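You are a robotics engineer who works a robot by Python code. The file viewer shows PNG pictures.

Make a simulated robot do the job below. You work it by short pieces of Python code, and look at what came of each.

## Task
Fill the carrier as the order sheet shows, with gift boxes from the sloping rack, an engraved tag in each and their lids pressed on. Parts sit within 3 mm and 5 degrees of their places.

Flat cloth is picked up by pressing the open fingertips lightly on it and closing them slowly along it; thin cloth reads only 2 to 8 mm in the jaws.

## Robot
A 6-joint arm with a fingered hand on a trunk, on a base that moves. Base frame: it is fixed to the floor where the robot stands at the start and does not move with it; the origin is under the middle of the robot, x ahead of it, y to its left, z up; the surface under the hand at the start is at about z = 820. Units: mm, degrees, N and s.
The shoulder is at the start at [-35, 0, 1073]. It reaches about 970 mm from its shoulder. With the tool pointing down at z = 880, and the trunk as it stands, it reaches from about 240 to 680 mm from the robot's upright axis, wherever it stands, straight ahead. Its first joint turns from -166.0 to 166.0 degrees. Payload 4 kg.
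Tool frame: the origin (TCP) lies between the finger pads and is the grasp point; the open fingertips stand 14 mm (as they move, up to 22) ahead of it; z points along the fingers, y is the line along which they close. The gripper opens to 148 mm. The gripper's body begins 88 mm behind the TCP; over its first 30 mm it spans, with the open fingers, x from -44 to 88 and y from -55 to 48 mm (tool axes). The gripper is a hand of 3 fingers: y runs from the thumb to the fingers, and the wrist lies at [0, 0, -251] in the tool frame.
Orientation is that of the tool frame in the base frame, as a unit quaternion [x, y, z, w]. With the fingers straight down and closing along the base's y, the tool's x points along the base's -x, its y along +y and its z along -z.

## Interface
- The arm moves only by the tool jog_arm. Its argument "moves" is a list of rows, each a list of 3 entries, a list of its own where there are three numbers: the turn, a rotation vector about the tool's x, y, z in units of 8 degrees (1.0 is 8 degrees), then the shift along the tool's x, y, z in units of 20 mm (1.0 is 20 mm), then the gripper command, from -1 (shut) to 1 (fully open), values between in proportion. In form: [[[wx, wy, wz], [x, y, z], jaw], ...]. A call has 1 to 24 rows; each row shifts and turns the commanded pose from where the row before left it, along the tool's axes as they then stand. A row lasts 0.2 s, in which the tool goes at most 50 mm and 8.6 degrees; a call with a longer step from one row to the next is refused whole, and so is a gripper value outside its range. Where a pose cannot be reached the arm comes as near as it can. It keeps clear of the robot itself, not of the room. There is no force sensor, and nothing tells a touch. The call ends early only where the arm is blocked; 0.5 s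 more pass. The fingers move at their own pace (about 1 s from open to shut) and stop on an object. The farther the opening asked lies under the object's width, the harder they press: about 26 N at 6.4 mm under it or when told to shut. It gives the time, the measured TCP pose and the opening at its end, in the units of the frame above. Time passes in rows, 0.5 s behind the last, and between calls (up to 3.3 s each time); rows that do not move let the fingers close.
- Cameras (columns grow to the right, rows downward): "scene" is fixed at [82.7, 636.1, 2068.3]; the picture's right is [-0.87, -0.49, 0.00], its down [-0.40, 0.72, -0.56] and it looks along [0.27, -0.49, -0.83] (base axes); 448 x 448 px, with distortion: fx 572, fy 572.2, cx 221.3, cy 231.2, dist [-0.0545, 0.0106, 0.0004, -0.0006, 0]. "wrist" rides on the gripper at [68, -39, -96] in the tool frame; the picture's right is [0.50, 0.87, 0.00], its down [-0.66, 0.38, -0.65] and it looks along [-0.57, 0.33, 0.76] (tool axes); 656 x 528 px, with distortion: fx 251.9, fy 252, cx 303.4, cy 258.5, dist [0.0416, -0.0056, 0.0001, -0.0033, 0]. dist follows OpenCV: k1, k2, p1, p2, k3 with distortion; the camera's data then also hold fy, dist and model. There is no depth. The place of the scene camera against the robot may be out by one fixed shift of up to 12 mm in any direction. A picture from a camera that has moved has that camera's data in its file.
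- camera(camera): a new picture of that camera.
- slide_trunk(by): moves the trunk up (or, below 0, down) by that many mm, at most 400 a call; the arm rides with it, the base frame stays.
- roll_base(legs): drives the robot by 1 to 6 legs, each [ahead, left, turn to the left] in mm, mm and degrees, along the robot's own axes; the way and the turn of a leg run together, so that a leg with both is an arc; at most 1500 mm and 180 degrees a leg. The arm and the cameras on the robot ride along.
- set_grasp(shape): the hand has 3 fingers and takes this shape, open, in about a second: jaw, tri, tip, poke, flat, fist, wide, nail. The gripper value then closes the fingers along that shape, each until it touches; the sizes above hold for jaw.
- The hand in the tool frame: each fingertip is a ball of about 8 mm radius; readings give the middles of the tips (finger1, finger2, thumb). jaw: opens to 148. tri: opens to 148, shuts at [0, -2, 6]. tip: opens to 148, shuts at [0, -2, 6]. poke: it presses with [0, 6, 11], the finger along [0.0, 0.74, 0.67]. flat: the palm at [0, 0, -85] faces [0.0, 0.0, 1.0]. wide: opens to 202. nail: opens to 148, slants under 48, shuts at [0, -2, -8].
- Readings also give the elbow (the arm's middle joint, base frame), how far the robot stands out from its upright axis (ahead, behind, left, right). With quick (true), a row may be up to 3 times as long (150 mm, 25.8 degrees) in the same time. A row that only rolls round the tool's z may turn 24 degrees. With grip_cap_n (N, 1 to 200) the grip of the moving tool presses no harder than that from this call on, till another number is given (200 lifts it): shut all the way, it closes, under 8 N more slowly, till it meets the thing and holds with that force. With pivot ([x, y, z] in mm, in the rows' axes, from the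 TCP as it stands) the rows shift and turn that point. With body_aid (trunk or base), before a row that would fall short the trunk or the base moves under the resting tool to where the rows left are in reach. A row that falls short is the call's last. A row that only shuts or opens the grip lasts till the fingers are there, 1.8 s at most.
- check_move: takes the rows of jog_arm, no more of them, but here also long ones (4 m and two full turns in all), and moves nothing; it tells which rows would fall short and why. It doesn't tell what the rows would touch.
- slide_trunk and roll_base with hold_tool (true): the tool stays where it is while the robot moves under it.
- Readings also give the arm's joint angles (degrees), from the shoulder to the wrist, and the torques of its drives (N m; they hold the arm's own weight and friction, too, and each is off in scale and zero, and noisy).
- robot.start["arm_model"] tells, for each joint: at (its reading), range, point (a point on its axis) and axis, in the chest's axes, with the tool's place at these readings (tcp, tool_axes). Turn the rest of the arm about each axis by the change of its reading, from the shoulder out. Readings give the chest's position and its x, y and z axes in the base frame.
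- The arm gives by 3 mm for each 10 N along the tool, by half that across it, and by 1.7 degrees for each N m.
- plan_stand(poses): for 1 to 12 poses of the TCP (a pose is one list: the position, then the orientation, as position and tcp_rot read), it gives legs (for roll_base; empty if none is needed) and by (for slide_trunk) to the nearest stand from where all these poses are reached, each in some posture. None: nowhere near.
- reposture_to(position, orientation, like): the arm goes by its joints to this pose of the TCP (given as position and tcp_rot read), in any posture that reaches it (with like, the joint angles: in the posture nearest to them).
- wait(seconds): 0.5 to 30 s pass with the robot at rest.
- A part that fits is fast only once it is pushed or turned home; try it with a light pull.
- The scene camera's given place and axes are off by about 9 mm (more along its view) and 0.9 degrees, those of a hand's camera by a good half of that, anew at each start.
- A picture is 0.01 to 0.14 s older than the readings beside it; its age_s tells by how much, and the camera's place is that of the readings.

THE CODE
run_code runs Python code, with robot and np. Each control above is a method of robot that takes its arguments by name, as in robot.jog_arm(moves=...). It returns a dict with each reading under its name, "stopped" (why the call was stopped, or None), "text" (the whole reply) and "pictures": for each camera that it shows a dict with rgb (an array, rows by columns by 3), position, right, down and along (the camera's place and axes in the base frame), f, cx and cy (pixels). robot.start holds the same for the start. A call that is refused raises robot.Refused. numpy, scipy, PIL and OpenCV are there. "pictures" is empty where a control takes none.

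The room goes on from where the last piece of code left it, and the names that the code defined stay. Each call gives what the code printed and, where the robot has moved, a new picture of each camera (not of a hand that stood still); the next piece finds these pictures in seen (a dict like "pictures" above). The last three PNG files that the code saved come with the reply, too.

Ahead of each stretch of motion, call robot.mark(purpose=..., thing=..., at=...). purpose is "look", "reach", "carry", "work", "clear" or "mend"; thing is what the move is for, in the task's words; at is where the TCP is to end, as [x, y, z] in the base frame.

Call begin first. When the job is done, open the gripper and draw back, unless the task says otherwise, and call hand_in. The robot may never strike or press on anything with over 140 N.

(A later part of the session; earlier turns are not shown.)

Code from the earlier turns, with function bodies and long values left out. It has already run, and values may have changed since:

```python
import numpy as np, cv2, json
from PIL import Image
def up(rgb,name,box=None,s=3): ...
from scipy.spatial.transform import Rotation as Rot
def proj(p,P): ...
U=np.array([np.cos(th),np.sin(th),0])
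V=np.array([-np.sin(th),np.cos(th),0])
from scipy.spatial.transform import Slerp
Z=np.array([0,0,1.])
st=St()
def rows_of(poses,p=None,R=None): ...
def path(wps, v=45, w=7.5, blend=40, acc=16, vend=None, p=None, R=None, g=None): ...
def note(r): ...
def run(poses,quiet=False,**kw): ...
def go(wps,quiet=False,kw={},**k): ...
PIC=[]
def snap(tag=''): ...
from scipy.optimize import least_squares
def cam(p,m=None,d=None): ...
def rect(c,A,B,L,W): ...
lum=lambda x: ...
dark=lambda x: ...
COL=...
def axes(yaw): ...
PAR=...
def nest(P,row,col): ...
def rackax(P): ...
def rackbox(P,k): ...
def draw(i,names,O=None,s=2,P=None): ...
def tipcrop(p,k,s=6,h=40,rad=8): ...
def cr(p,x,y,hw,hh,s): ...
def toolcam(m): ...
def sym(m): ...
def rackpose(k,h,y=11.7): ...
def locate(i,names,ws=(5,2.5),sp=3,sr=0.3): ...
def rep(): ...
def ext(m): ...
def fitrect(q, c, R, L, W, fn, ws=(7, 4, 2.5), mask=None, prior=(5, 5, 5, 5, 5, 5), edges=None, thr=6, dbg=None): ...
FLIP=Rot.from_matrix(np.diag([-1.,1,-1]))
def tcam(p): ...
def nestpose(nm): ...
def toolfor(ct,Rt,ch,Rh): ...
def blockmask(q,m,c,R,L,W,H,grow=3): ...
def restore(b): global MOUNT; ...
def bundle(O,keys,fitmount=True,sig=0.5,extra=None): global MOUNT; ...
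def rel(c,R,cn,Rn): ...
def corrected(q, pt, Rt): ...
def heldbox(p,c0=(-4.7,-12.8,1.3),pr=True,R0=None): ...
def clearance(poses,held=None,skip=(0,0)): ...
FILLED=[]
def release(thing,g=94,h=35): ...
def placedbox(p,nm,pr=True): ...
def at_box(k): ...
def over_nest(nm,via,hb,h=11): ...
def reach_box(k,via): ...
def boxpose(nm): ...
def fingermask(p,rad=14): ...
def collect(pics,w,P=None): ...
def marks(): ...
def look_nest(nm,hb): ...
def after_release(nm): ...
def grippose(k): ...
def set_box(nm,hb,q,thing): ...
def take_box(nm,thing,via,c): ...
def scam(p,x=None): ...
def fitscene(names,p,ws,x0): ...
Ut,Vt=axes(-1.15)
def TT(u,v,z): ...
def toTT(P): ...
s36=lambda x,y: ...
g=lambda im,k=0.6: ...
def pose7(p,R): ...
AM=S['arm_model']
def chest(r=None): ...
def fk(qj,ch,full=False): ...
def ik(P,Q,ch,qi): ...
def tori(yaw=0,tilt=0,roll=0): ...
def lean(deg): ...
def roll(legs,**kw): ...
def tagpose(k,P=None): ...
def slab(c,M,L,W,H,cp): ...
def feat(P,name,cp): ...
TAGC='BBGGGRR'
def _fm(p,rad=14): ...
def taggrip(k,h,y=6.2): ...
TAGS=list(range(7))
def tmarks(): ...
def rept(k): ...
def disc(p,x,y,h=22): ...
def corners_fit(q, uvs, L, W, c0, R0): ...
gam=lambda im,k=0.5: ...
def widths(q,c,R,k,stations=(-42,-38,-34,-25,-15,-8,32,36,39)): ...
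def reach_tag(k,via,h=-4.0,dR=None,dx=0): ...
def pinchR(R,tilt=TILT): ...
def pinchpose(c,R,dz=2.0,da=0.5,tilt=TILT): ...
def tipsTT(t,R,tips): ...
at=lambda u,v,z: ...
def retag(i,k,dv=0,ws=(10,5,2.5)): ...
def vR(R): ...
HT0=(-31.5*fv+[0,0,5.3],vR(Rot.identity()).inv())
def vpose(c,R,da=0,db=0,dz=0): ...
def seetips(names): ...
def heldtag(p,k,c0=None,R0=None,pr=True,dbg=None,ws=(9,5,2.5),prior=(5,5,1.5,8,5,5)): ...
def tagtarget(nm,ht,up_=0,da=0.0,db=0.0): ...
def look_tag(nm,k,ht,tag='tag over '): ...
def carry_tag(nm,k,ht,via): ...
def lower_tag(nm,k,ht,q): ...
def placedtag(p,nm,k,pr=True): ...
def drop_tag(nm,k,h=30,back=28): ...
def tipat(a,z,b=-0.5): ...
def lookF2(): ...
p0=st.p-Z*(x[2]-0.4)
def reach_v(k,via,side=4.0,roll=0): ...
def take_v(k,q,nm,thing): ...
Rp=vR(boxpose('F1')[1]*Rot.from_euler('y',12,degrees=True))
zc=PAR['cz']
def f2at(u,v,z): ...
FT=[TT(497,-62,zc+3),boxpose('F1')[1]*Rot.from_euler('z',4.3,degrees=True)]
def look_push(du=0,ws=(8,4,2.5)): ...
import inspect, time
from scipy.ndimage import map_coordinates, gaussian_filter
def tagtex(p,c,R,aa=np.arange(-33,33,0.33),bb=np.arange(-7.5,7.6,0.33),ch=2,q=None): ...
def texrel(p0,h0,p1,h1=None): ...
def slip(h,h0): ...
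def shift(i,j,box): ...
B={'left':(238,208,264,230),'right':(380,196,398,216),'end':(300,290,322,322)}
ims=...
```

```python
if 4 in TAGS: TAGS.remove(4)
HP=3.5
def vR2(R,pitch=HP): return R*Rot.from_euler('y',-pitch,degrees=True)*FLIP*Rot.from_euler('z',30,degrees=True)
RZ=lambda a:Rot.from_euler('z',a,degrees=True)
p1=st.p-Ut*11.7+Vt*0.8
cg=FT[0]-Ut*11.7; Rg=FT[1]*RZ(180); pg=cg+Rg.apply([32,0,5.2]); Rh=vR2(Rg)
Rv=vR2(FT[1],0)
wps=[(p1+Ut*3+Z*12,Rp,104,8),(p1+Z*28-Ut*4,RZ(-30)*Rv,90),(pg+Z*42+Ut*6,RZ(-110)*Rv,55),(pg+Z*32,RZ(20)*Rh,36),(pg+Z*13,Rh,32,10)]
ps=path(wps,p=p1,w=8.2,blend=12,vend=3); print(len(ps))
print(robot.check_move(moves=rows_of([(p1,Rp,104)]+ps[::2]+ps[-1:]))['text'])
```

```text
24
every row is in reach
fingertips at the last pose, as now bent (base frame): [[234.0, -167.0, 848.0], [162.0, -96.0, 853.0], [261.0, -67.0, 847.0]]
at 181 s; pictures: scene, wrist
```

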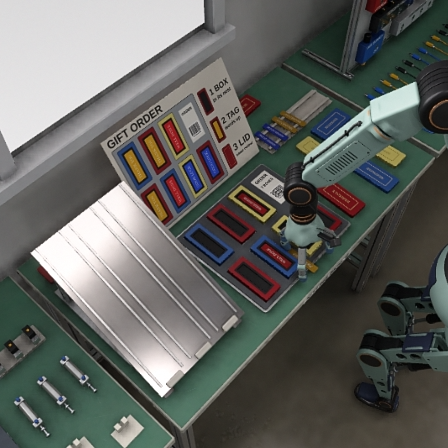

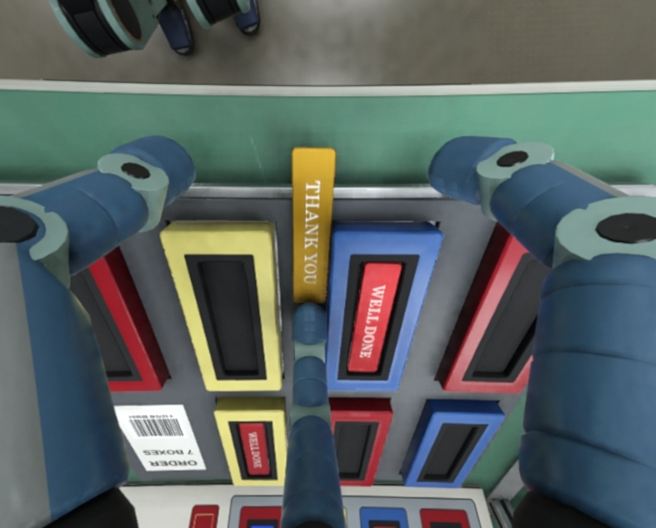

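```python
wps=[(p1+Ut*3+Z*20,Rp,104,10),(p1+Z*32-Ut*4,RZ(-30)*Rv,90),(pg+Z*46+Ut*6,RZ(-110)*Rv,55),(pg+Z*34,RZ(20)*Rh,36),(pg+Z*13,Rh,32,10)]
ps=path(wps,p=p1,w=8.2,blend=10,vend=3); print(len(ps))
for p_,R_,g_ in ps[:8]:
    r_=g_/2+8; print([(toTT(p_+R_.apply(t))-[0,0,zc+7.5]).round(0).tolist() for t in ([.866*r_,.5*r_,6],[-.866*r_,.5*r_,6],[0,-r_,6])])
robot.mark(purpose='mend',thing='fallen gold tag',at=p1.round().tolist())
go([(p1,Rp,104,5)],True,vend=2)
x,q=look_push(-11.7)
```

```text
25
[[233.0, -4.0, 28.0], [321.0, -56.0, 10.0], [233.0, -108.0, 28.0]]
[[235.0, -3.0, 38.0], [322.0, -58.0, 20.0], [232.0, -107.0, 38.0]]
[[241.0, -2.0, 40.0], [319.0, -65.0, 28.0], [226.0, -101.0, 42.0]]
[[247.0, -1.0, 42.0], [314.0, -72.0, 34.0], [220.0, -95.0, 43.0]]
[[253.0, -2.0, 43.0], [309.0, -78.0, 40.0], [215.0, -88.0, 44.0]]
[[259.0, -3.0, 45.0], [303.0, -83.0, 44.0], [211.0, -81.0, 45.0]]
[[265.0, -5.0, 45.0], [296.0, -88.0, 45.0], [209.0, -74.0, 45.0]]
[[270.0, -9.0, 44.0], [289.0, -92.0, 44.0], [207.0, -66.0, 44.0]]
tag [272.3 -55.4 838.1] yaw 0.8 [(1, 22, 0.14), (2, 6, 0.13), (3, 22, 0.22)] tip [319.4 -56.2   1.1] true-cmd [-0.3  0.2 -0. ] [-1.2, -13.74, 0.19, -3.73, 0.37, 0.55, -0.04]
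at 182 s; pictures: scene, wrist, a.png
```

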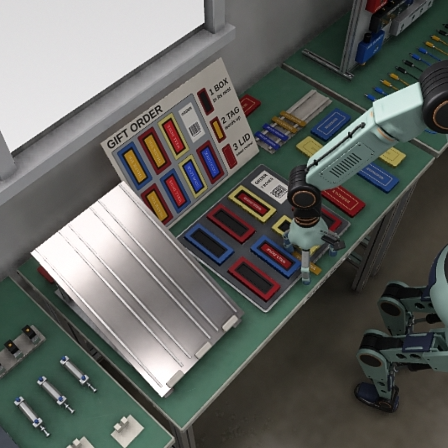

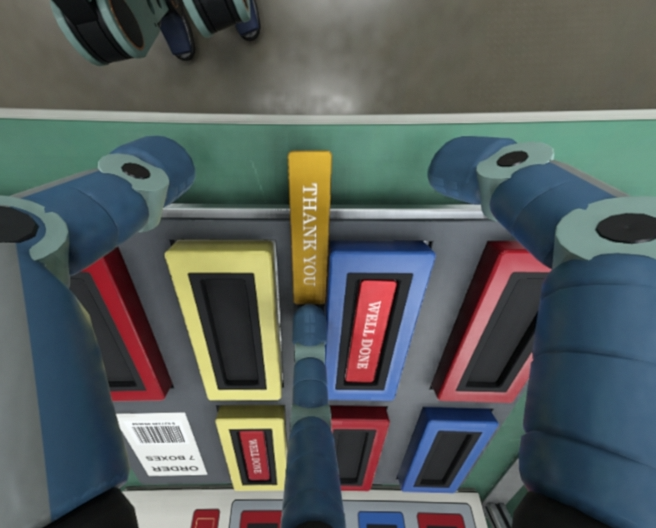

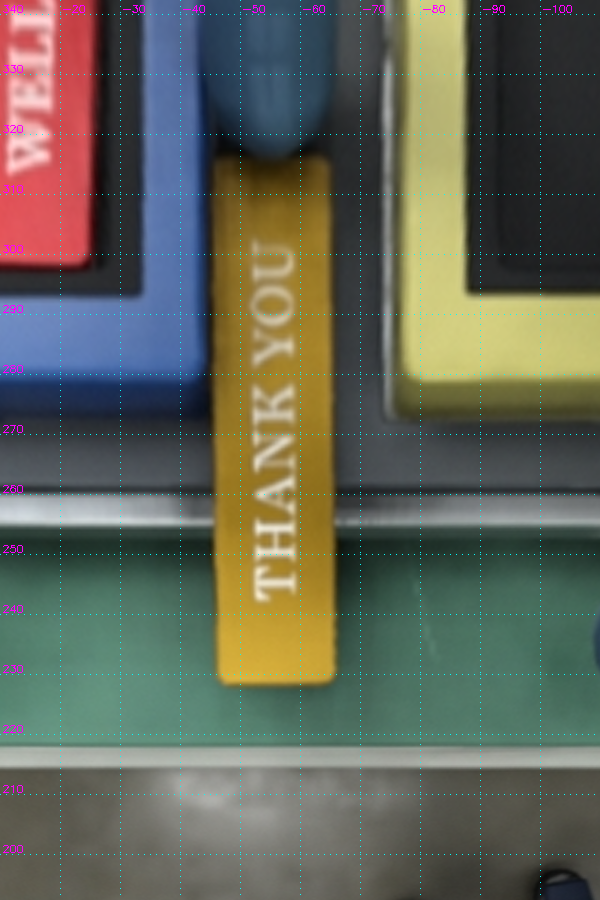

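```python
Rg=FT[1]*RZ(180); pg=FT[0]+Rg.apply([33.5,0,5.2]); Rh=vR2(Rg); Rv=vR2(FT[1],0); p1=st.p.copy()
wps=[(p1+Ut*3+Z*20,Rp,104,10),(p1+Z*32-Ut*4,RZ(-30)*Rv,90),(pg+Z*46+Ut*6,RZ(-110)*Rv,55),(pg+Z*34,RZ(20)*Rh,36),(pg+Z*13,Rh,32,10)]
ps=path(wps,w=8.45,blend=10,vend=3); print(len(ps))
robot.mark(purpose='mend',thing='fallen gold tag',at=pg.round().tolist())
r=run(ps)
def look_ft():
    p=snap('ft'); p['filled']=list(FILLED); q=locate(len(PIC)-1,marks(),sp=1.5,sr=0.2)
    c_,R_,info=fitrect(q,FT[0],FT[1],88,20,COL['G'],mask=_fm(p,11),prior=(6,5,0.1,0.1,0.1,5),ws=(8,4,2.5),dbg='a.png'); FT[:]=[c_,R_]
    Rg=R_*RZ(180)
    print('tag',toTT(c_).round(1),info,'TCP in tag',rel(q['t'],q['R'],c_,Rg)[0],'rot err',(q['R']*vR2(Rg).inv()).as_rotvec(degrees=True).round(2),'true-cmd',(q['t']-st.p).round(1))
    print('tips in tag',[Rg.inv().apply(q['t']+q['R'].apply(t)-c_).round(1).tolist() for t in st.last['fingertips']])
    return p,q
p,q=look_ft()
```

```text
24
t 187.6 stop None uvz [238.5 -60.4 854.6] err [ 0.9  0.1 -1.6] [-0.03  0.37 -0.04] w 30.7 tips [[21.4, 11.8, 5.9], [-20.6, 11.5, 5.7], [0.2, -24.3, 5.8]] q [-29.3, 19.8, 0.0, 121.6, -4.2, 33.0, 165.6] tq [-1.36, -14.65, -0.01, -4.16, -0.01, -0.06, -0.03]
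tag [271.8 -55.4 838. ] [(1, 16, 0.18), (2, 6, 0.11), (3, 21, 0.4)] TCP in tag [32.39 -1.74 15.78] rot err [-0.09  0.34 -0.07] true-cmd [ 1.   1.5 -2.4]
tips in tag [[20.2, 19.2, 9.1], [56.3, -2.1, 11.7], [20.5, -22.7, 9.1]]
at 188 s; pictures: scene, wrist, a.png
```

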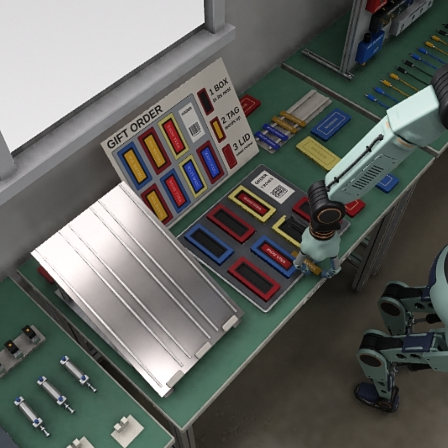

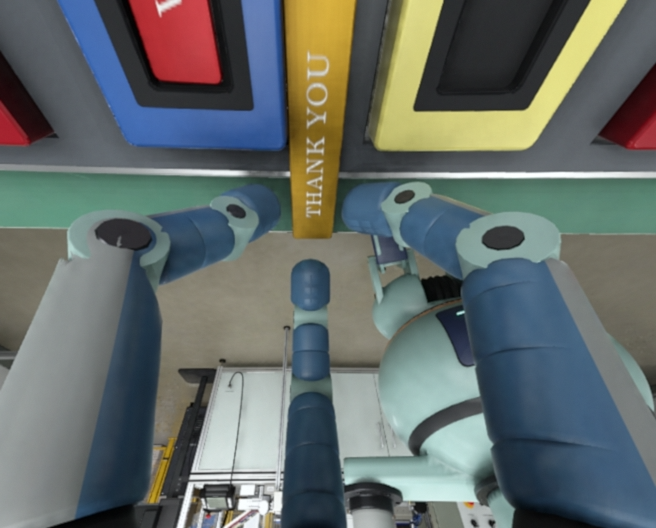

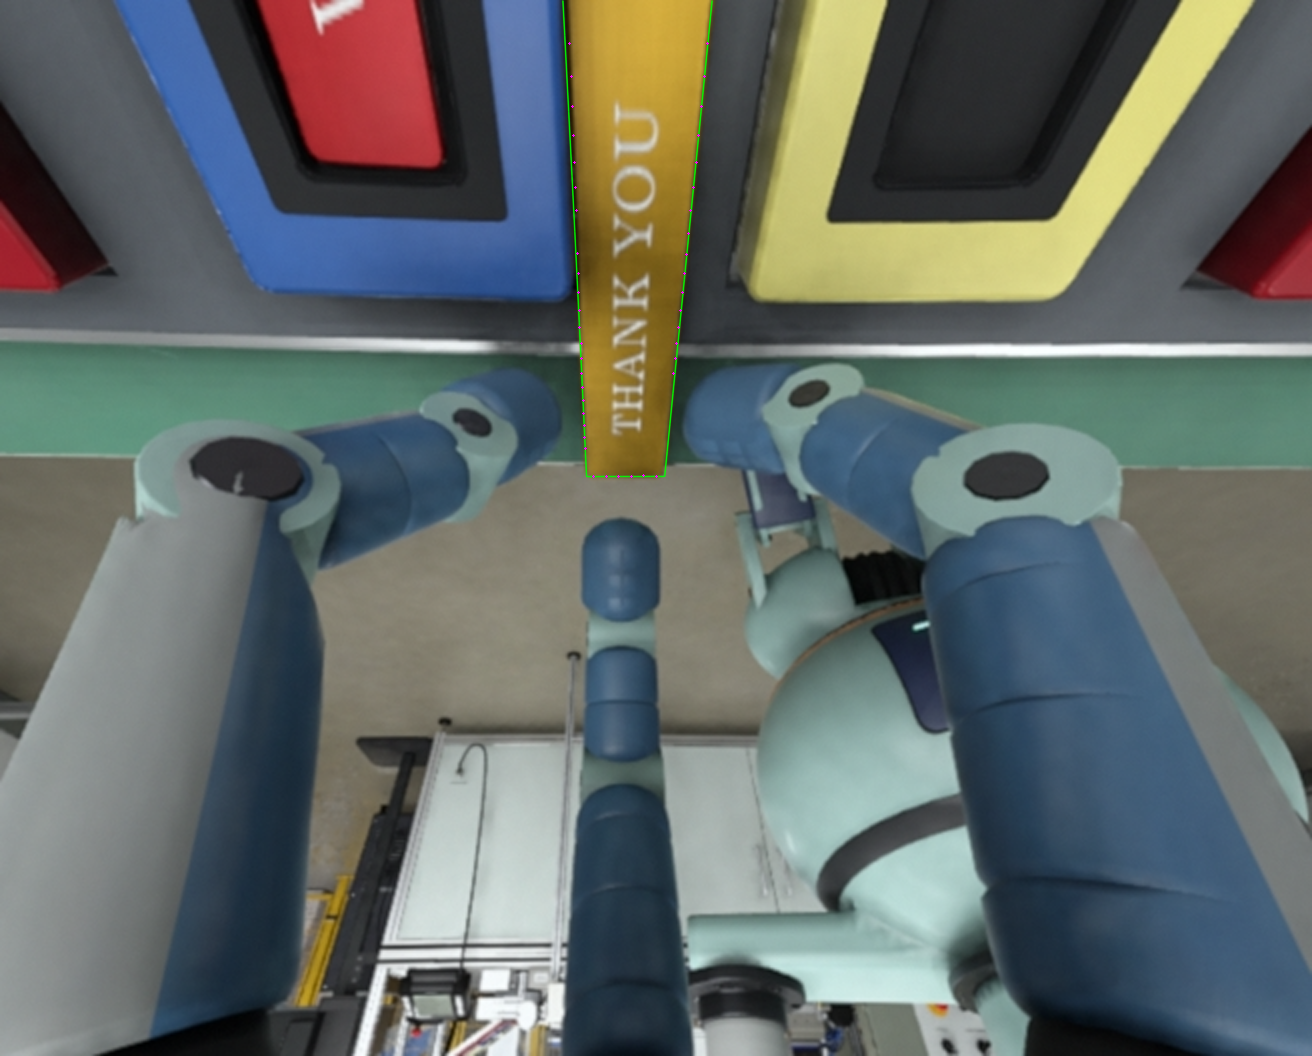

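```python
Rg=FT[1]*RZ(180); pt=FT[0]+Rg.apply([33.0,0,5.1]); pp,RR=corrected(q,pt,vR2(Rg))
go([(pp+Z*7,RR,32,5),(pp,RR,32,4)],True,blend=2,vend=2)
p,q=look_ft(); print(st.last['joint torques'])
up(p['rgb'],'a.png',(160,0,470,330),3.0)
```

```text
tag [271.8 -57.2 838. ] [(1, 17, 0.22), (3, 15, 0.91)] TCP in tag [32.93  0.21  6.16] rot err [-0.17 -0.23  0.15] true-cmd [ 0.6 -0.3 -1.4]
tips in tag [[20.6, 21.1, -0.4], [56.8, -0.1, 1.8], [21.0, -20.8, -0.4]]
[-0.72, -14.11, 0.09, -4.08, 0.05, -0.1, -0.02]
at 189 s; pictures: scene, wrist, a.png
```

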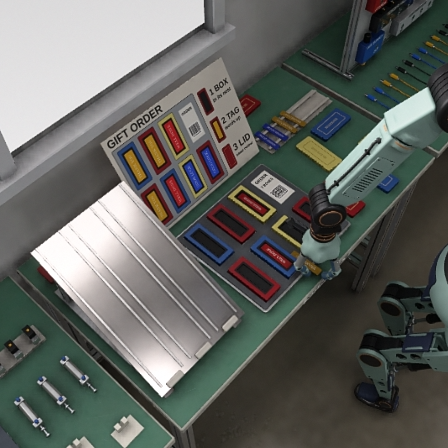

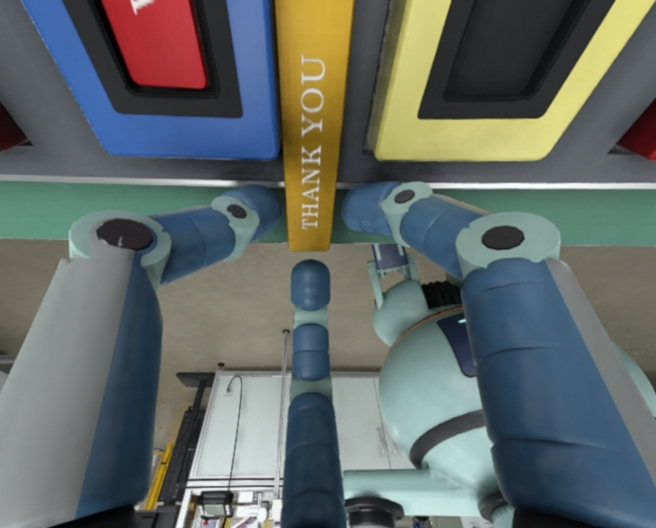

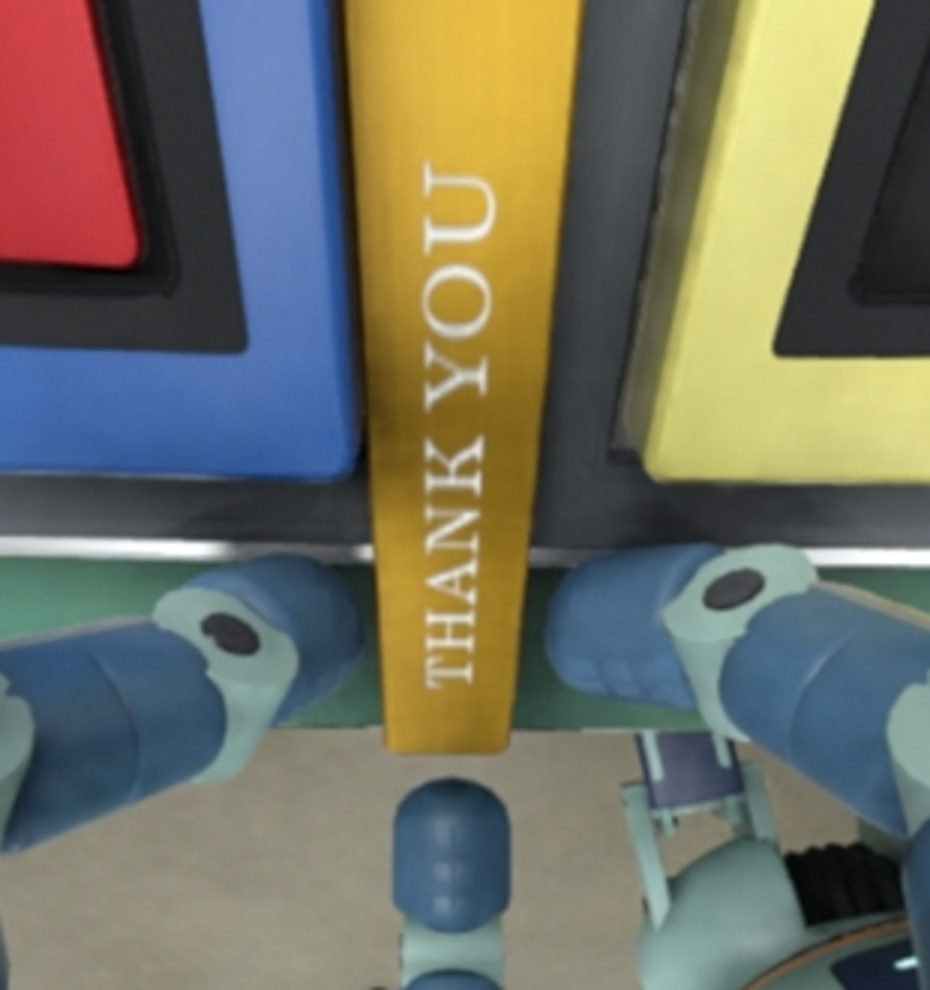

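```python
H92=(HT0[0]+HT0[1].apply([0.57,0.18,0.6]),HT0[1]*RZ(-0.17))
def intool(q,c,R): return q['R'].inv().apply(c-q['t']),q['R'].inv()*R
def tipsrel(h,tips,flip=False):
    R=h[1]*RZ(180) if flip else h[1]
    return [R.inv().apply(np.array(t)-h[0]).round(1).tolist() for t in tips]
for i in (-2,-1):
    pi=PIC[i]; qi=cam(pi); h0=intool(qi,FT[0],FT[1])
    h,e=texrel(PIC[92],H92,pi,h0); print(slip(h,h0),round(e,2),'tips',tipsrel(h,pi['tips'],True))
    print('   reading z',pi['tp'][2].round(2),'cmd',pi['cp'][2].round(2),'vision',qi['t'][2].round(2))
print('92 tips',tipsrel(H92,PIC[92]['tips']))
```

```text
along -1.62 side 1.58  z@side tips -3.05 z@end -3.42  roll -0.2 pitch 0.96 yaw -0.21 0.3 tips [[18.7, 19.2, 11.4], [54.9, -1.9, 13.4], [19.2, -22.7, 11.6]]
   reading z 854.6 cmd 856.25 vision 853.81
along -1.53 side -0.12  z@side tips -2.47 z@end -2.79  roll -0.1 pitch 0.83 yaw -0.21 0.32 tips [[19.0, 21.1, 1.4], [55.3, 0.0, 3.1], [19.6, -20.8, 1.5]]
   reading z 843.5 cmd 845.57 vision 844.17
92 tips [[22.3, 14.6, -2.1], [47.5, 0.1, -0.8], [21.1, -17.2, -1.5]]
at 189 s; pictures: none, as the robot has not moved
```

```python
n=len(PIC)
for i in range(95,n):
    pi=PIC[i]; qi=cam(pi)
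    c0={95:TT(496.3,-61.6,838.1),96:TT(496.3,-61.6,838.1),97:TT(457,-60.3,838.1),98:TT(363.3,-56.5,838.1),99:TT(282.2,-55.2,838.1)}.get(i,TT(272,-55.6,838.1))
    y0={95:5,96:5,97:4.2,98:-0.8,99:-0.6}.get(i,0.8); R0=Rot.from_matrix(np.c_[Ut,Vt,Z])*RZ(y0)
    c_,R_,info=fitrect(qi,c0,R0,88,19.94,COL['G'],mask=_fm(pi,9),prior=(6,5,5,0.1,0.1,5),ws=(6,4,2.5))
    h0=intool(qi,c0,R0); T=tagtex(PIC[92],*H92)
    f=lambda x:(tagtex(pi,h0[0]+h0[1].apply(x[:3]),h0[1]*RZ(x[3]))-T).ravel()
    s=min((least_squares(f,[a,b,-1,0.01],max_nfev=25) for a in (-2,0,2) for b in (-1.5,0,1.5)),key=lambda s:s.cost)
    print(i,pi['tag'],'edges',(toTT(c_)-[0,0,zc]).round(2),info,'| text',(toTT(c0+R0.apply(s.x[:3]))-[0,0,zc]).round(2),round(np.sqrt(2*s.cost/T.size),2),'| vis-read z',round(qi['t'][2]-pi['tp'][2],2))
for i in (91,92):
    print(i,'vis-read',(cam(PIC[i])['t']-PIC[i]['tp']).round(2),PIC[i]['tp'][2]-PAR['tz'])
```

```text
95 push edges [496.32 -61.55   2.89] [(0, 6, 0.09), (1, 21, 0.18), (2, 6, 0.18), (3, 21, 0.19)] | text [497.61 -61.53   0.74] 0.37 | vis-read z 0.74
96 push edges [496.32 -61.55   2.89] [(0, 6, 0.11), (1, 22, 0.14), (2, 6, 0.17), (3, 21, 0.2)] | text [497.61 -61.53   0.74] 0.37 | vis-read z 0.73
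97 push edges [457.14 -60.26   1.86] [(1, 22, 0.06), (2, 6, 0.18), (3, 22, 0.11)] | text [458.44 -60.25   0.97] 0.37 | vis-read z 0.75
98 push edges [363.48 -56.4    1.3 ] [(1, 21, 0.06), (2, 6, 0.15), (3, 21, 0.11)] | text [364.75 -56.4    0.93] 0.36 | vis-read z -1.13
99 push edges [282.28 -55.23   2.39] [(1, 22, 0.14), (2, 6, 0.09), (3, 22, 0.18)] | text [283.8  -55.35   0.64] 0.34 | vis-read z -0.02
100 push edges [272.31 -55.42   2.8 ] [(1, 22, 0.12), (2, 6, 0.13), (3, 22, 0.24)] | text [273.85 -55.48   0.61] 0.35 | vis-read z 0.28
101 ft edges [270.1  -55.58   0.92] [(1, 17, 0.19), (2, 6, 0.13), (3, 21, 0.28)] | text [270.44 -55.57   0.92] 0.31 | vis-read z -0.79
102 ft edges [272.02 -57.2    2.22] [(1, 17, 0.06), (3, 13, 0.48)] | text [270.52 -57.29   1.32] 0.32 | vis-read z 0.67
91 vis-read [-1.66 -0.27  0.36] 5.061674239009562
92 vis-read [-0.85  0.05 -0.02] 3.261674239009608
at 189 s; pictures: none, as the robot has not moved
```

```python
def texfit(p,T,h0,free=(0,1,2,3,4,5),starts=((0,0),),q=None,**kw):
    free=list(free)
    def H(x):
        y=np.zeros(6); y[free]=x; return h0[0]+h0[1].apply(y[:3]),h0[1]*Rot.from_rotvec(y[3:],degrees=True)
    f=lambda x:(tagtex(p,*H(x),q=q,**kw)-T).ravel()
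    s=min((least_squares(f,[a,b]+[0.01]*(len(free)-2),max_nfev=25) for a,b in starts),key=lambda s:s.cost)
    return H(s.x),round(np.sqrt(2*s.cost/T.size),2)
S9=[(a,b) for a in (-2,0.01,2) for b in (-1.5,0.01,1.5)]
RT=Rot.from_matrix(np.c_[Ut,Vt,Z])
T95=tagtex(PIC[95],*intool(cam(PIC[95]),TT(496.32,-61.55,zc+2.9),RT*RZ(5.0)))
h92,e=texfit(PIC[92],T95,H92,free=(0,1,2,5),starts=S9); print('92',slip(h92,HT0),e,tipsrel(h92,PIC[92]['tips']))
TEXG=tagtex(PIC[92],*h92)
for i in (101,102):
    h0=intool(cam(PIC[i]),FT[0],FT[1])
    for fr in ((0,1,2,5),(0,1,2,3,4,5)):
        h,e=texfit(PIC[i],TEXG,h0,free=fr,starts=S9); print(i,slip(h,h0),e,tipsrel(h,PIC[i]['tips'],True))
```

```text
92 along -0.50 side 0.22  z@side tips 2.02 z@end 2.02  roll 0.0 pitch 0.00 yaw -0.17 0.37 [[23.4, 14.6, -3.5], [48.6, 0.0, -2.2], [22.2, -17.2, -2.9]]
101 along -1.26 side 1.75  z@side tips -0.42 z@end -0.42  roll 0.0 pitch -0.00 yaw -0.18 0.31 [[18.8, 19.3, 9.6], [55.1, -1.8, 12.1], [19.3, -22.5, 9.6]]
101 along -1.50 side 1.72  z@side tips -1.51 z@end -1.88  roll -0.7 pitch 0.98 yaw -0.20 0.3 [[18.8, 19.4, 9.7], [55.0, -1.7, 11.9], [19.3, -22.5, 10.2]]
102 along -1.23 side 0.01  z@side tips -0.16 z@end -0.16  roll -0.0 pitch -0.00 yaw -0.20 0.32 [[19.3, 21.2, -0.2], [55.6, 0.1, 2.0], [19.9, -20.7, -0.2]]
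102 along -1.43 side -0.01  z@side tips -1.03 z@end -1.35  roll -0.2 pitch 0.82 yaw -0.21 0.32 [[19.1, 21.2, -0.0], [55.4, 0.1, 1.7], [19.7, -20.7, 0.1]]
at 189 s; pictures: none, as the robot has not moved
```

```python
pn=st.p-Z*1.5-Ut*0.3
r=run([(pn,st.R,32),(pn,st.R,32),(pn,st.R,0)],True,grip_cap_n=5); print(r['grip_width'],r['fingertips'])
p=snap('ft grip5'); h5,e=texfit(p,TEXG,(h[0]+h[1].apply([0,0,1.4]),h[1]),starts=S9); print(e,tipsrel(h5,p['tips'],True),rel(h5[0],h5[1]*RZ(180),*HT0))
up(p['rgb'],'a.png',(160,0,470,330),3.0)
```

```text
16.7 [[15.6, 10.7, 7.2], [-14.4, 8.1, 6.0], [-0.8, -16.5, 6.0]]
0.34 [[24.4, 15.4, -1.9], [49.1, -1.6, 1.1], [25.2, -16.3, -0.5]] (array([-0.99,  1.86,  1.61]), array([ 0.39,  3.92, -0.57]))
at 190 s; pictures: scene, wrist, a.png
```

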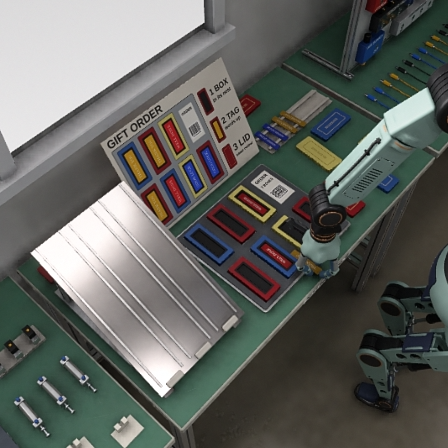

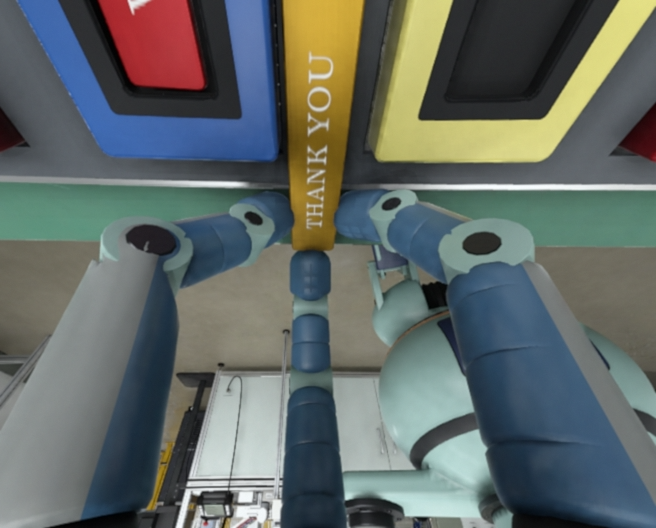

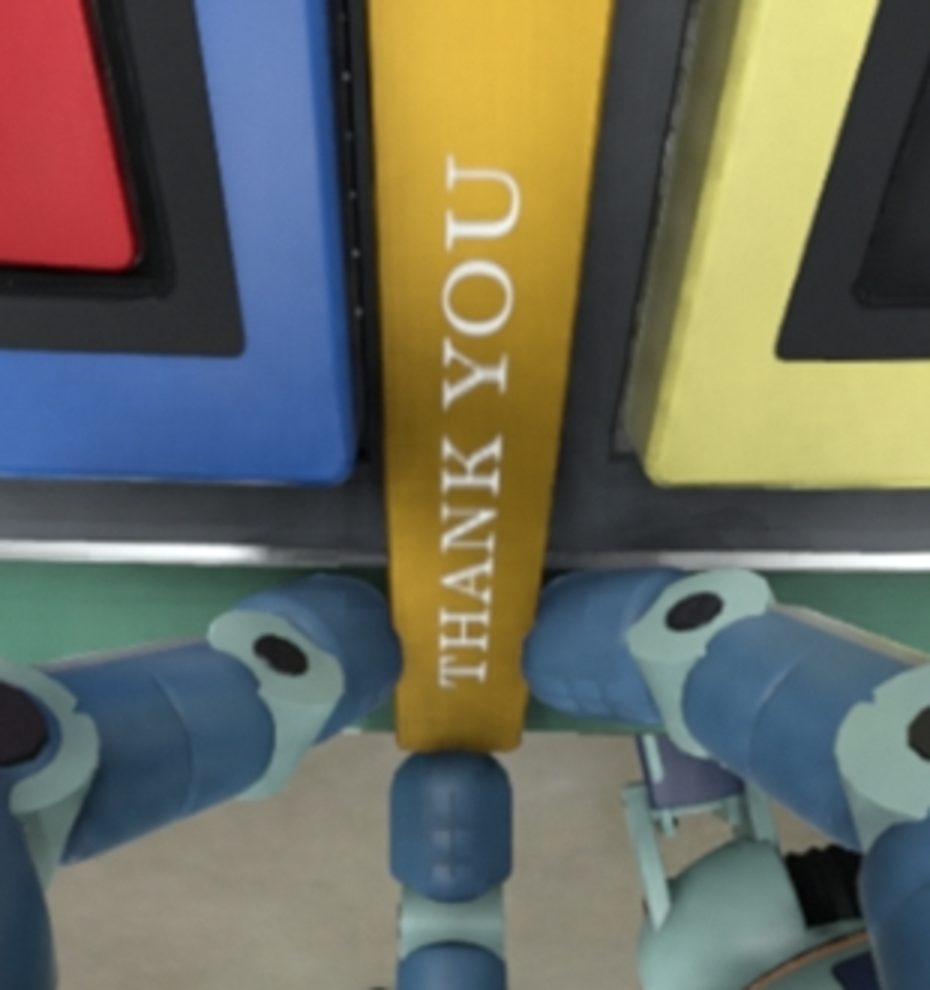

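```python
TG=tagtex(p,*h5)
robot.mark(purpose='mend',thing='fallen gold tag',at=(boxpose('N0')[0]-Ut*32+Z*12).round().tolist())
p0=st.p.copy()
r=run([(p0,st.R,0),(p0,st.R,0),(p0+Z*1.5,st.R,0),(p0+Z*4,st.R,0),(p0+Z*7-Vt*1,st.R,0)],True,grip_cap_n=9); print(r['grip_width'],r['fingertips'])
p=snap('ft lift'); h9,e=texfit(p,TG,h5,starts=S9); print(e,slip((h9[0],h9[1]*RZ(180)),(h5[0],h5[1]*RZ(180))),tipsrel(h9,p['tips'],True))
up(p['rgb'],'a.png',(160,0,470,330),3.0)
```

```text
Traceback (most recent call last):
  File "code120", line 2, in <module>
    robot.mark(purpose='mend',thing='fallen gold tag',at=(boxpose('N0')[0]-Ut*32+Z*12).round().tolist())
                                                          ~~~~~~~^^^^^^
  File "code40", line 7, in boxpose
    cn,Rn=nestpose(nm); a,b,y=PLACED[nm]; return cn+Rn.apply([a,b,0]),Rn*Rot.from_euler('z',y,degrees=True)
          ~~~~~~~~^^^^
  File "code23", line 4, in nestpose
    A,B=axes(PAR['cyaw']); return nest(PAR,nm[0],int(nm[1]))+Z*(BH-PAR['cdep']),Rot.from_matrix(np.c_[A,B,Z])
                                  ~~~~^^^^^^^^^^^^^^^^^^^^^^
  File "code9", line 57, in nest
    A,B=axes(P['cyaw']); return T(P['cu'],P['cv'],P['cz'])+A*P['pu']*(0.5 if row=='F' else -0.5)+B*P['pv']*(1.5-col)
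                                ~^^^^^^^^^^^^^^^^^^^^^^^^^
TypeError: 'numpy.ndarray' object is not callable
at 190 s; pictures: none, as the robot has not moved
```

```python
import types
def gnames(code):
    import dis
    s={i.argval for i in dis.get_instructions(code) if i.opname=='LOAD_GLOBAL'}
    for c in code.co_consts:
        if isinstance(c,types.CodeType): s|=gnames(c)
    return s
mine={'T','B','S9','RT','f','s','h','e','n','D','x','H92','TG','shift','slip','Rg','Rh','Rv','pg','p1','cg','wps','ps','c0','R0','y0','h0','qi','pi','i','j','k','r','p','q','pt','pp','RR','pn','fr','ims','scn','q0','HP','RZ','c_','R_','info','js','i0','p_','g_','r_'}
for nm_,fn_ in list(globals().items()):
    if isinstance(fn_,types.FunctionType) and fn_.__code__.co_filename.startswith('code'):
        u_=gnames(fn_.__code__)&mine
        if u_: print(nm_,u_,end='; ')
```

```text
nest {'T'}; rackbox {'T'}; _feat {'T'}; fk {'q0'}; f {'T', 'h0', 'RZ', 'pi'}; look_ft {'RZ'}; tipsrel {'RZ'};
at 190 s; pictures: none, as the robot has not moved
```

```python
def T(u,v,z): return U*u+V*v+Z*z
print(str(robot.start['arm_model'])[:300])
print(toTT(boxpose('N0')[0]).round(1))
robot.mark(purpose='mend',thing='fallen gold tag',at=(boxpose('N0')[0]-Ut*32+Z*12).round().tolist())
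p0=st.p.copy()
r=run([(p0,st.R,0),(p0,st.R,0),(p0+Z*1.5,st.R,0),(p0+Z*4,st.R,0),(p0+Z*7-Vt*1,st.R,0)],True,grip_cap_n=9); print(r['grip_width'],r['fingertips'])
p=snap('ft lift'); h9,e=texfit(p,TG,h5,starts=S9); print(e,slip((h9[0],h9[1]*RZ(180)),(h5[0],h5[1]*RZ(180))),tipsrel(h9,p['tips'],True))
up(p['rgb'],'a.png',(160,0,470,330),3.0)
```

```text
{'at': [49.96, -5.98, 0.0, 115.27, 8.22, 64.65, -143.09], 'range': [[-164.0, 164.0], [-84.0, 118.0], [0.0, 0.0], [2.0, 147.0], [-164.0, 164.0], [-115.0, 115.0], [-172.0, 172.0]], 'point': [[30.0, 0.0, -167.5], [30.0, 0.0, 0.0], [22.5, 9.0, 111.7], [29.2, 0.9, 376.3], [104.5, -88.6, 375.7], [247.2, -
[336.9  68.1 846.5]
16.2 [[14.5, 10.2, 6.8], [-7.2, 4.4, 2.2], [-0.8, -16.5, 6.0]]
0.16 along -2.42 side -0.31  z@side tips 0.78 z@end -2.86  roll -0.5 pitch 9.51 yaw 0.52 [[28.2, 14.5, -1.2], [42.6, -1.3, 7.0], [27.9, -16.2, -0.4]]
at 191 s; pictures: scene, wrist, a.png
```

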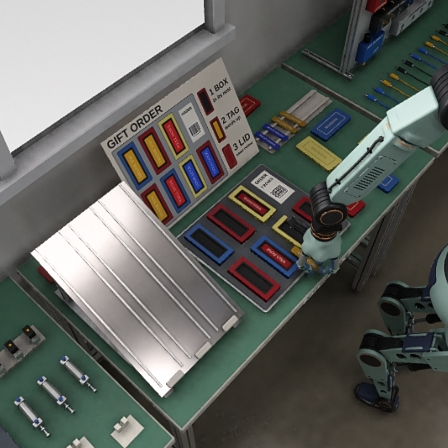

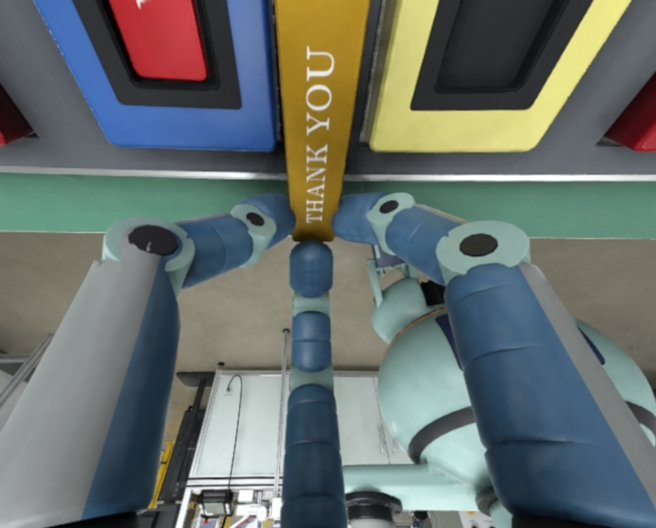

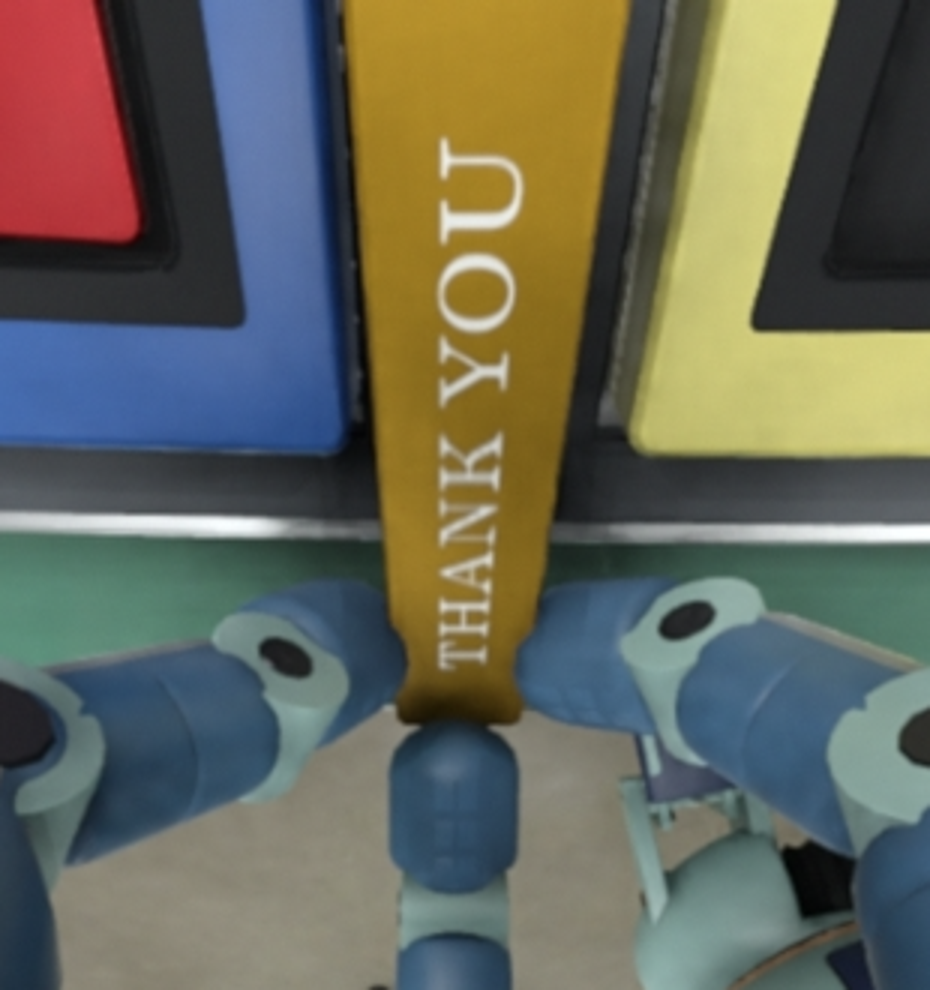

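```python
q0=np.array(AM['at'],float)
r=robot.wait(seconds=1.0); note(r); print(r['fingertips'])
p=snap('ft wait'); h10,e=texfit(p,TG,h9); print(e,slip((h10[0],h10[1]*RZ(180)),(h9[0],h9[1]*RZ(180))),tipsrel(h10,p['tips'],True))
```

```text
[[14.5, 10.2, 6.8], [-7.6, 4.6, 2.5], [-0.8, -16.5, 6.0]]
0.16 along -0.38 side -0.80  z@side tips -0.11 z@end 0.10  roll -0.1 pitch -0.56 yaw 1.23 [[28.9, 14.7, -1.1], [43.5, -1.5, 6.7], [27.9, -16.0, -0.4]]
at 192 s; pictures: scene, wrist
```

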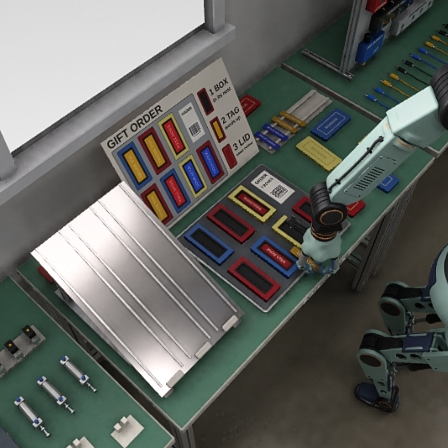

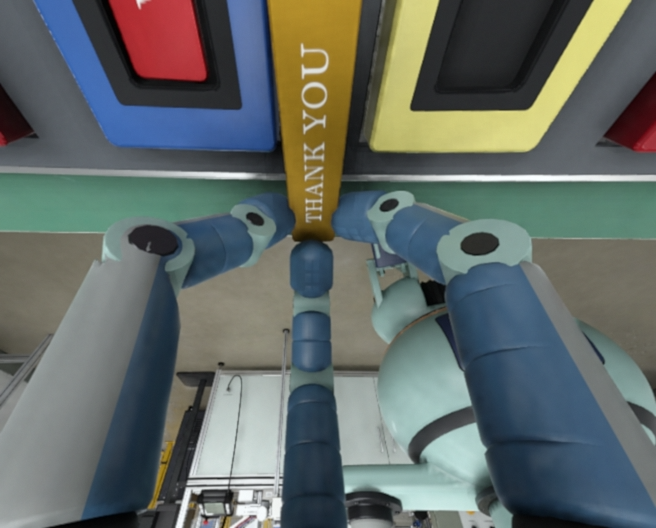

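```python
def tagtarget2(nm,ht,tips,up_=0,rev=False,pitch=7,da=0.0,db=0.0):
    # ht: tag in the tool, +x toward the gripped end
    c,R=boxpose(nm); R=R*RZ(180) if rev else R
    pp,RR=toolfor(c+R.apply([da,db,0]),R*Rot.from_euler('y',-pitch,degrees=True),*ht)
    low=min((pp+RR.apply([t[0],t[1],min(t[2],6.0)]))[2] for t in tips)-7.8
    return pp+Z*(c[2]+0.7+up_-low),RR
ht=(h10[0],h10[1]*RZ(180))
pp,RR=tagtarget2('N0',ht,p['tips'],9,True); print(toTT(pp).round(1))
Rm=Slerp([0,1],Rot.concatenate([st.R,RR]))([0.25])[0]
ps=path([(st.p+Z*22,st.R,0),(pp+Z*9,RR,0),(pp,RR,0,10)],v=34,blend=25,acc=12); print(len(ps))
for p_,R_,_ in ps: print([(toTT(p_+R_.apply(ht[0]+ht[1].apply([a,0,-3])))-[0,0,846.5]).round(0).tolist() for a in (44,-44)], round((p_+R_.apply([0,-16.5,6]))[2]-8-846.5,1))
print(robot.check_move(moves=rows_of(ps))['text'])
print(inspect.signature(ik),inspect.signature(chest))
```

```text
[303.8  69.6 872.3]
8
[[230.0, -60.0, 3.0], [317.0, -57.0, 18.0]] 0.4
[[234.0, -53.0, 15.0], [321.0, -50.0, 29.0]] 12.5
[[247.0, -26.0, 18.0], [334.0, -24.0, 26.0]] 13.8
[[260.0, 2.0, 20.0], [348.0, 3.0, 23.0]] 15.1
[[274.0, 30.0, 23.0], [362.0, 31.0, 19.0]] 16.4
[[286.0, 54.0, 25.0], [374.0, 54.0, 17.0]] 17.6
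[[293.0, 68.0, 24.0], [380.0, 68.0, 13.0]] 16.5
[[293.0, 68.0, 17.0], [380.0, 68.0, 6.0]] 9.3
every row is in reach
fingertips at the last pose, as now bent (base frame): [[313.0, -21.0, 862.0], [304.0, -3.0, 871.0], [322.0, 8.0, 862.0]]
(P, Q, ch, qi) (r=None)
at 192 s; pictures: scene, wrist
```

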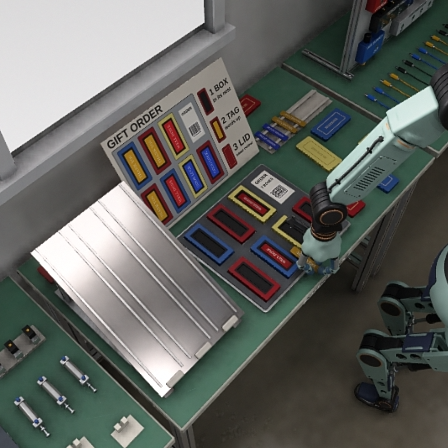

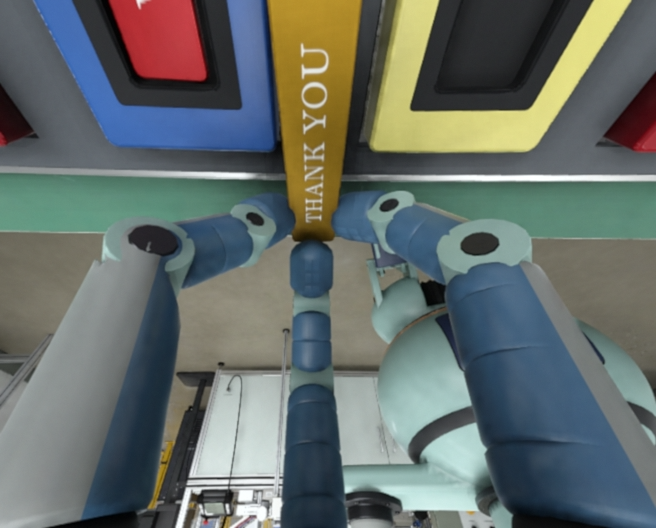

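```python
r=run(ps,True); print(r['fingertips'],r['joint angles'])
def flipT(h): return (h[0],h[1]*RZ(180))
def look2(nm,h,TX,rev,tag='tag over '):
    # h: tag in the tool with +x along the text
    p=snap(tag+nm); h2,e=texfit(p,TX,h,starts=((0.01,0.01),(1.5,0.01),(-1.5,0.01),(0.01,1.5),(0.01,-1.5)))
    print('fit',e,slip(flipT(h2),flipT(h)) if rev else slip(h2,h),tipsrel(h2,p['tips'],rev))
    p['held']=h2+(88,21,3); p['filled']=list(FILLED); q=locate(len(PIC)-1,marks(),sp=1.5,sr=0.2)
    c,R=boxpose(nm); cw,Rw=q['t']+q['R'].apply(h2[0]),q['R']*h2[1]
    print('tag vs box',rel(cw,Rw,c,R),'ends(bottom)',[R.inv().apply(cw+Rw.apply([a,0,-3])-c).round(1).tolist() for a in (44,-44)],'true-cmd',(q['t']-st.p).round(2),(q['R']*st.R.inv()).as_rotvec(degrees=True).round(2))
    im=cv2.resize(p['rgb'],None,fx=2,fy=2,interpolation=cv2.INTER_CUBIC)
    for cc,RR_,L,W,col in ((cw,Rw,88,20,(0,255,0)),(c,R,92,24,(0,255,255)),(c,R,PAR['iL'],PAR['iW'],(255,0,255))):
        M=RR_.as_matrix()
        for e_ in rect(cc,M[:,0],M[:,1],L,W):
            uv=proj(q,np.linspace(e_[0],e_[1],12)); cv2.polylines(im,[(((uv+0.5)*2-0.5)*16).astype(np.int32)],False,col,1,cv2.LINE_AA,4)
    Image.fromarray(im[:660,260:1000]).save('a.png')
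    return h2,q,p
h,q,p=look2('N0',h10,TG,True)
```

```text
[[14.5, 10.2, 6.8], [-8.4, 5.4, 4.0], [-0.8, -16.5, 6.0]] [-29.5, 40.3, 0.0, 79.6, 9.4, 66.6, 159.9]
fit 0.2 along 0.22 side 0.21  z@side tips 0.13 z@end -0.57  roll -0.1 pitch 1.84 yaw 0.11 [[28.7, 14.5, -1.0], [44.5, -1.5, 6.1], [27.7, -16.3, -0.3]]
tag vs box (array([ 0.31,  0.88, 13.07]), array([-0.27,  5.09,  0.16])) ends(bottom) [[43.9, 1.0, 6.2], [-43.8, 0.8, 14.0]] true-cmd [ 0.67  0.99 -2.31] [-0.36  0.01  0.06]
at 194 s; pictures: scene, wrist, a.png
```

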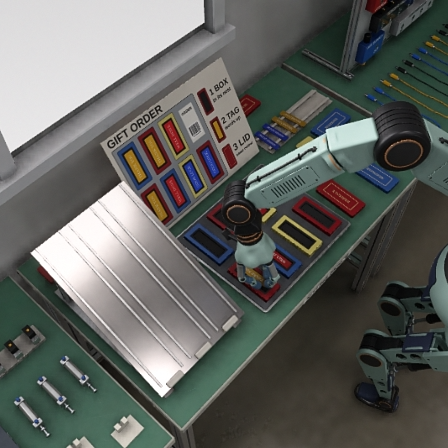

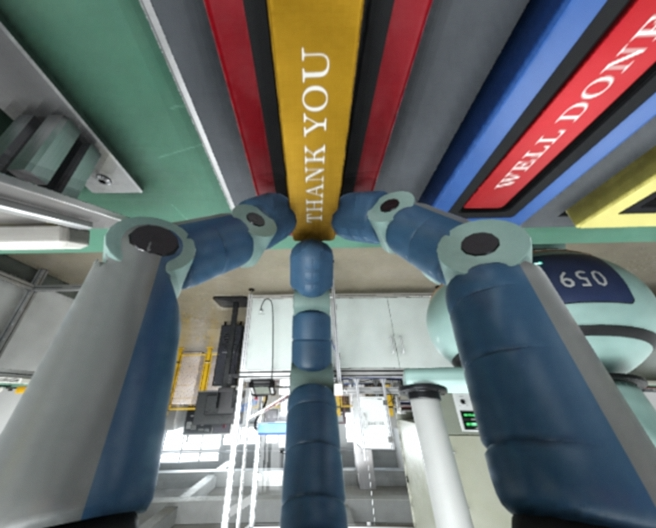

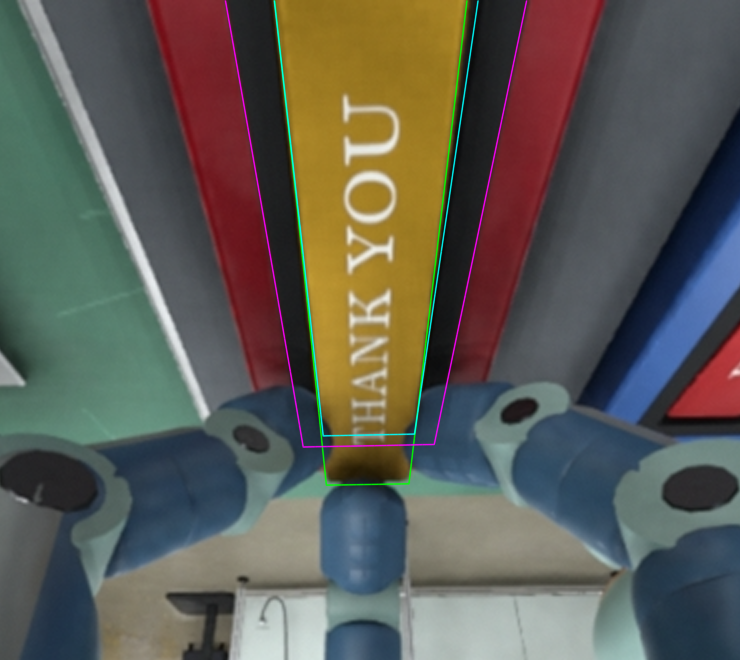

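```python
pp,RR=corrected(q,*tagtarget2('N0',flipT(h),p['tips'],0,True,7,da=-0.5)); print((pp-st.p).round(1))
go([(pp+Z*5,RR,0),(pp,RR,0,3)],True,v=6,blend=1.5,vend=2); print(st.last['joint torques'],st.last['fingertips'])
h,q,p=look2('N0',h,TG,True)
```

```text
[ 0.3 -0.9 -6.5]
[-1.81, -20.36, 0.09, -5.56, 0.17, 0.19, 0.02] [[14.5, 10.2, 6.8], [-8.4, 5.4, 4.0], [-0.4, -16.7, 6.0]]
fit 0.21 along 0.01 side 0.58  z@side tips 0.39 z@end 0.33  roll -0.6 pitch 0.15 yaw -0.75 [[28.5, 14.3, -1.2], [44.5, -1.6, 5.7], [27.5, -16.5, -1.0]]
tag vs box (array([ 0.21, -1.11,  6.17]), array([ 0.76,  6.62, -0.61])) ends(bottom) [[43.6, -1.5, -1.9], [-43.8, -0.6, 8.3]] true-cmd [ 0.14  0.44 -2.18] [-0.23 -0.25  0.23]
at 195 s; pictures: scene, wrist, a.png
```

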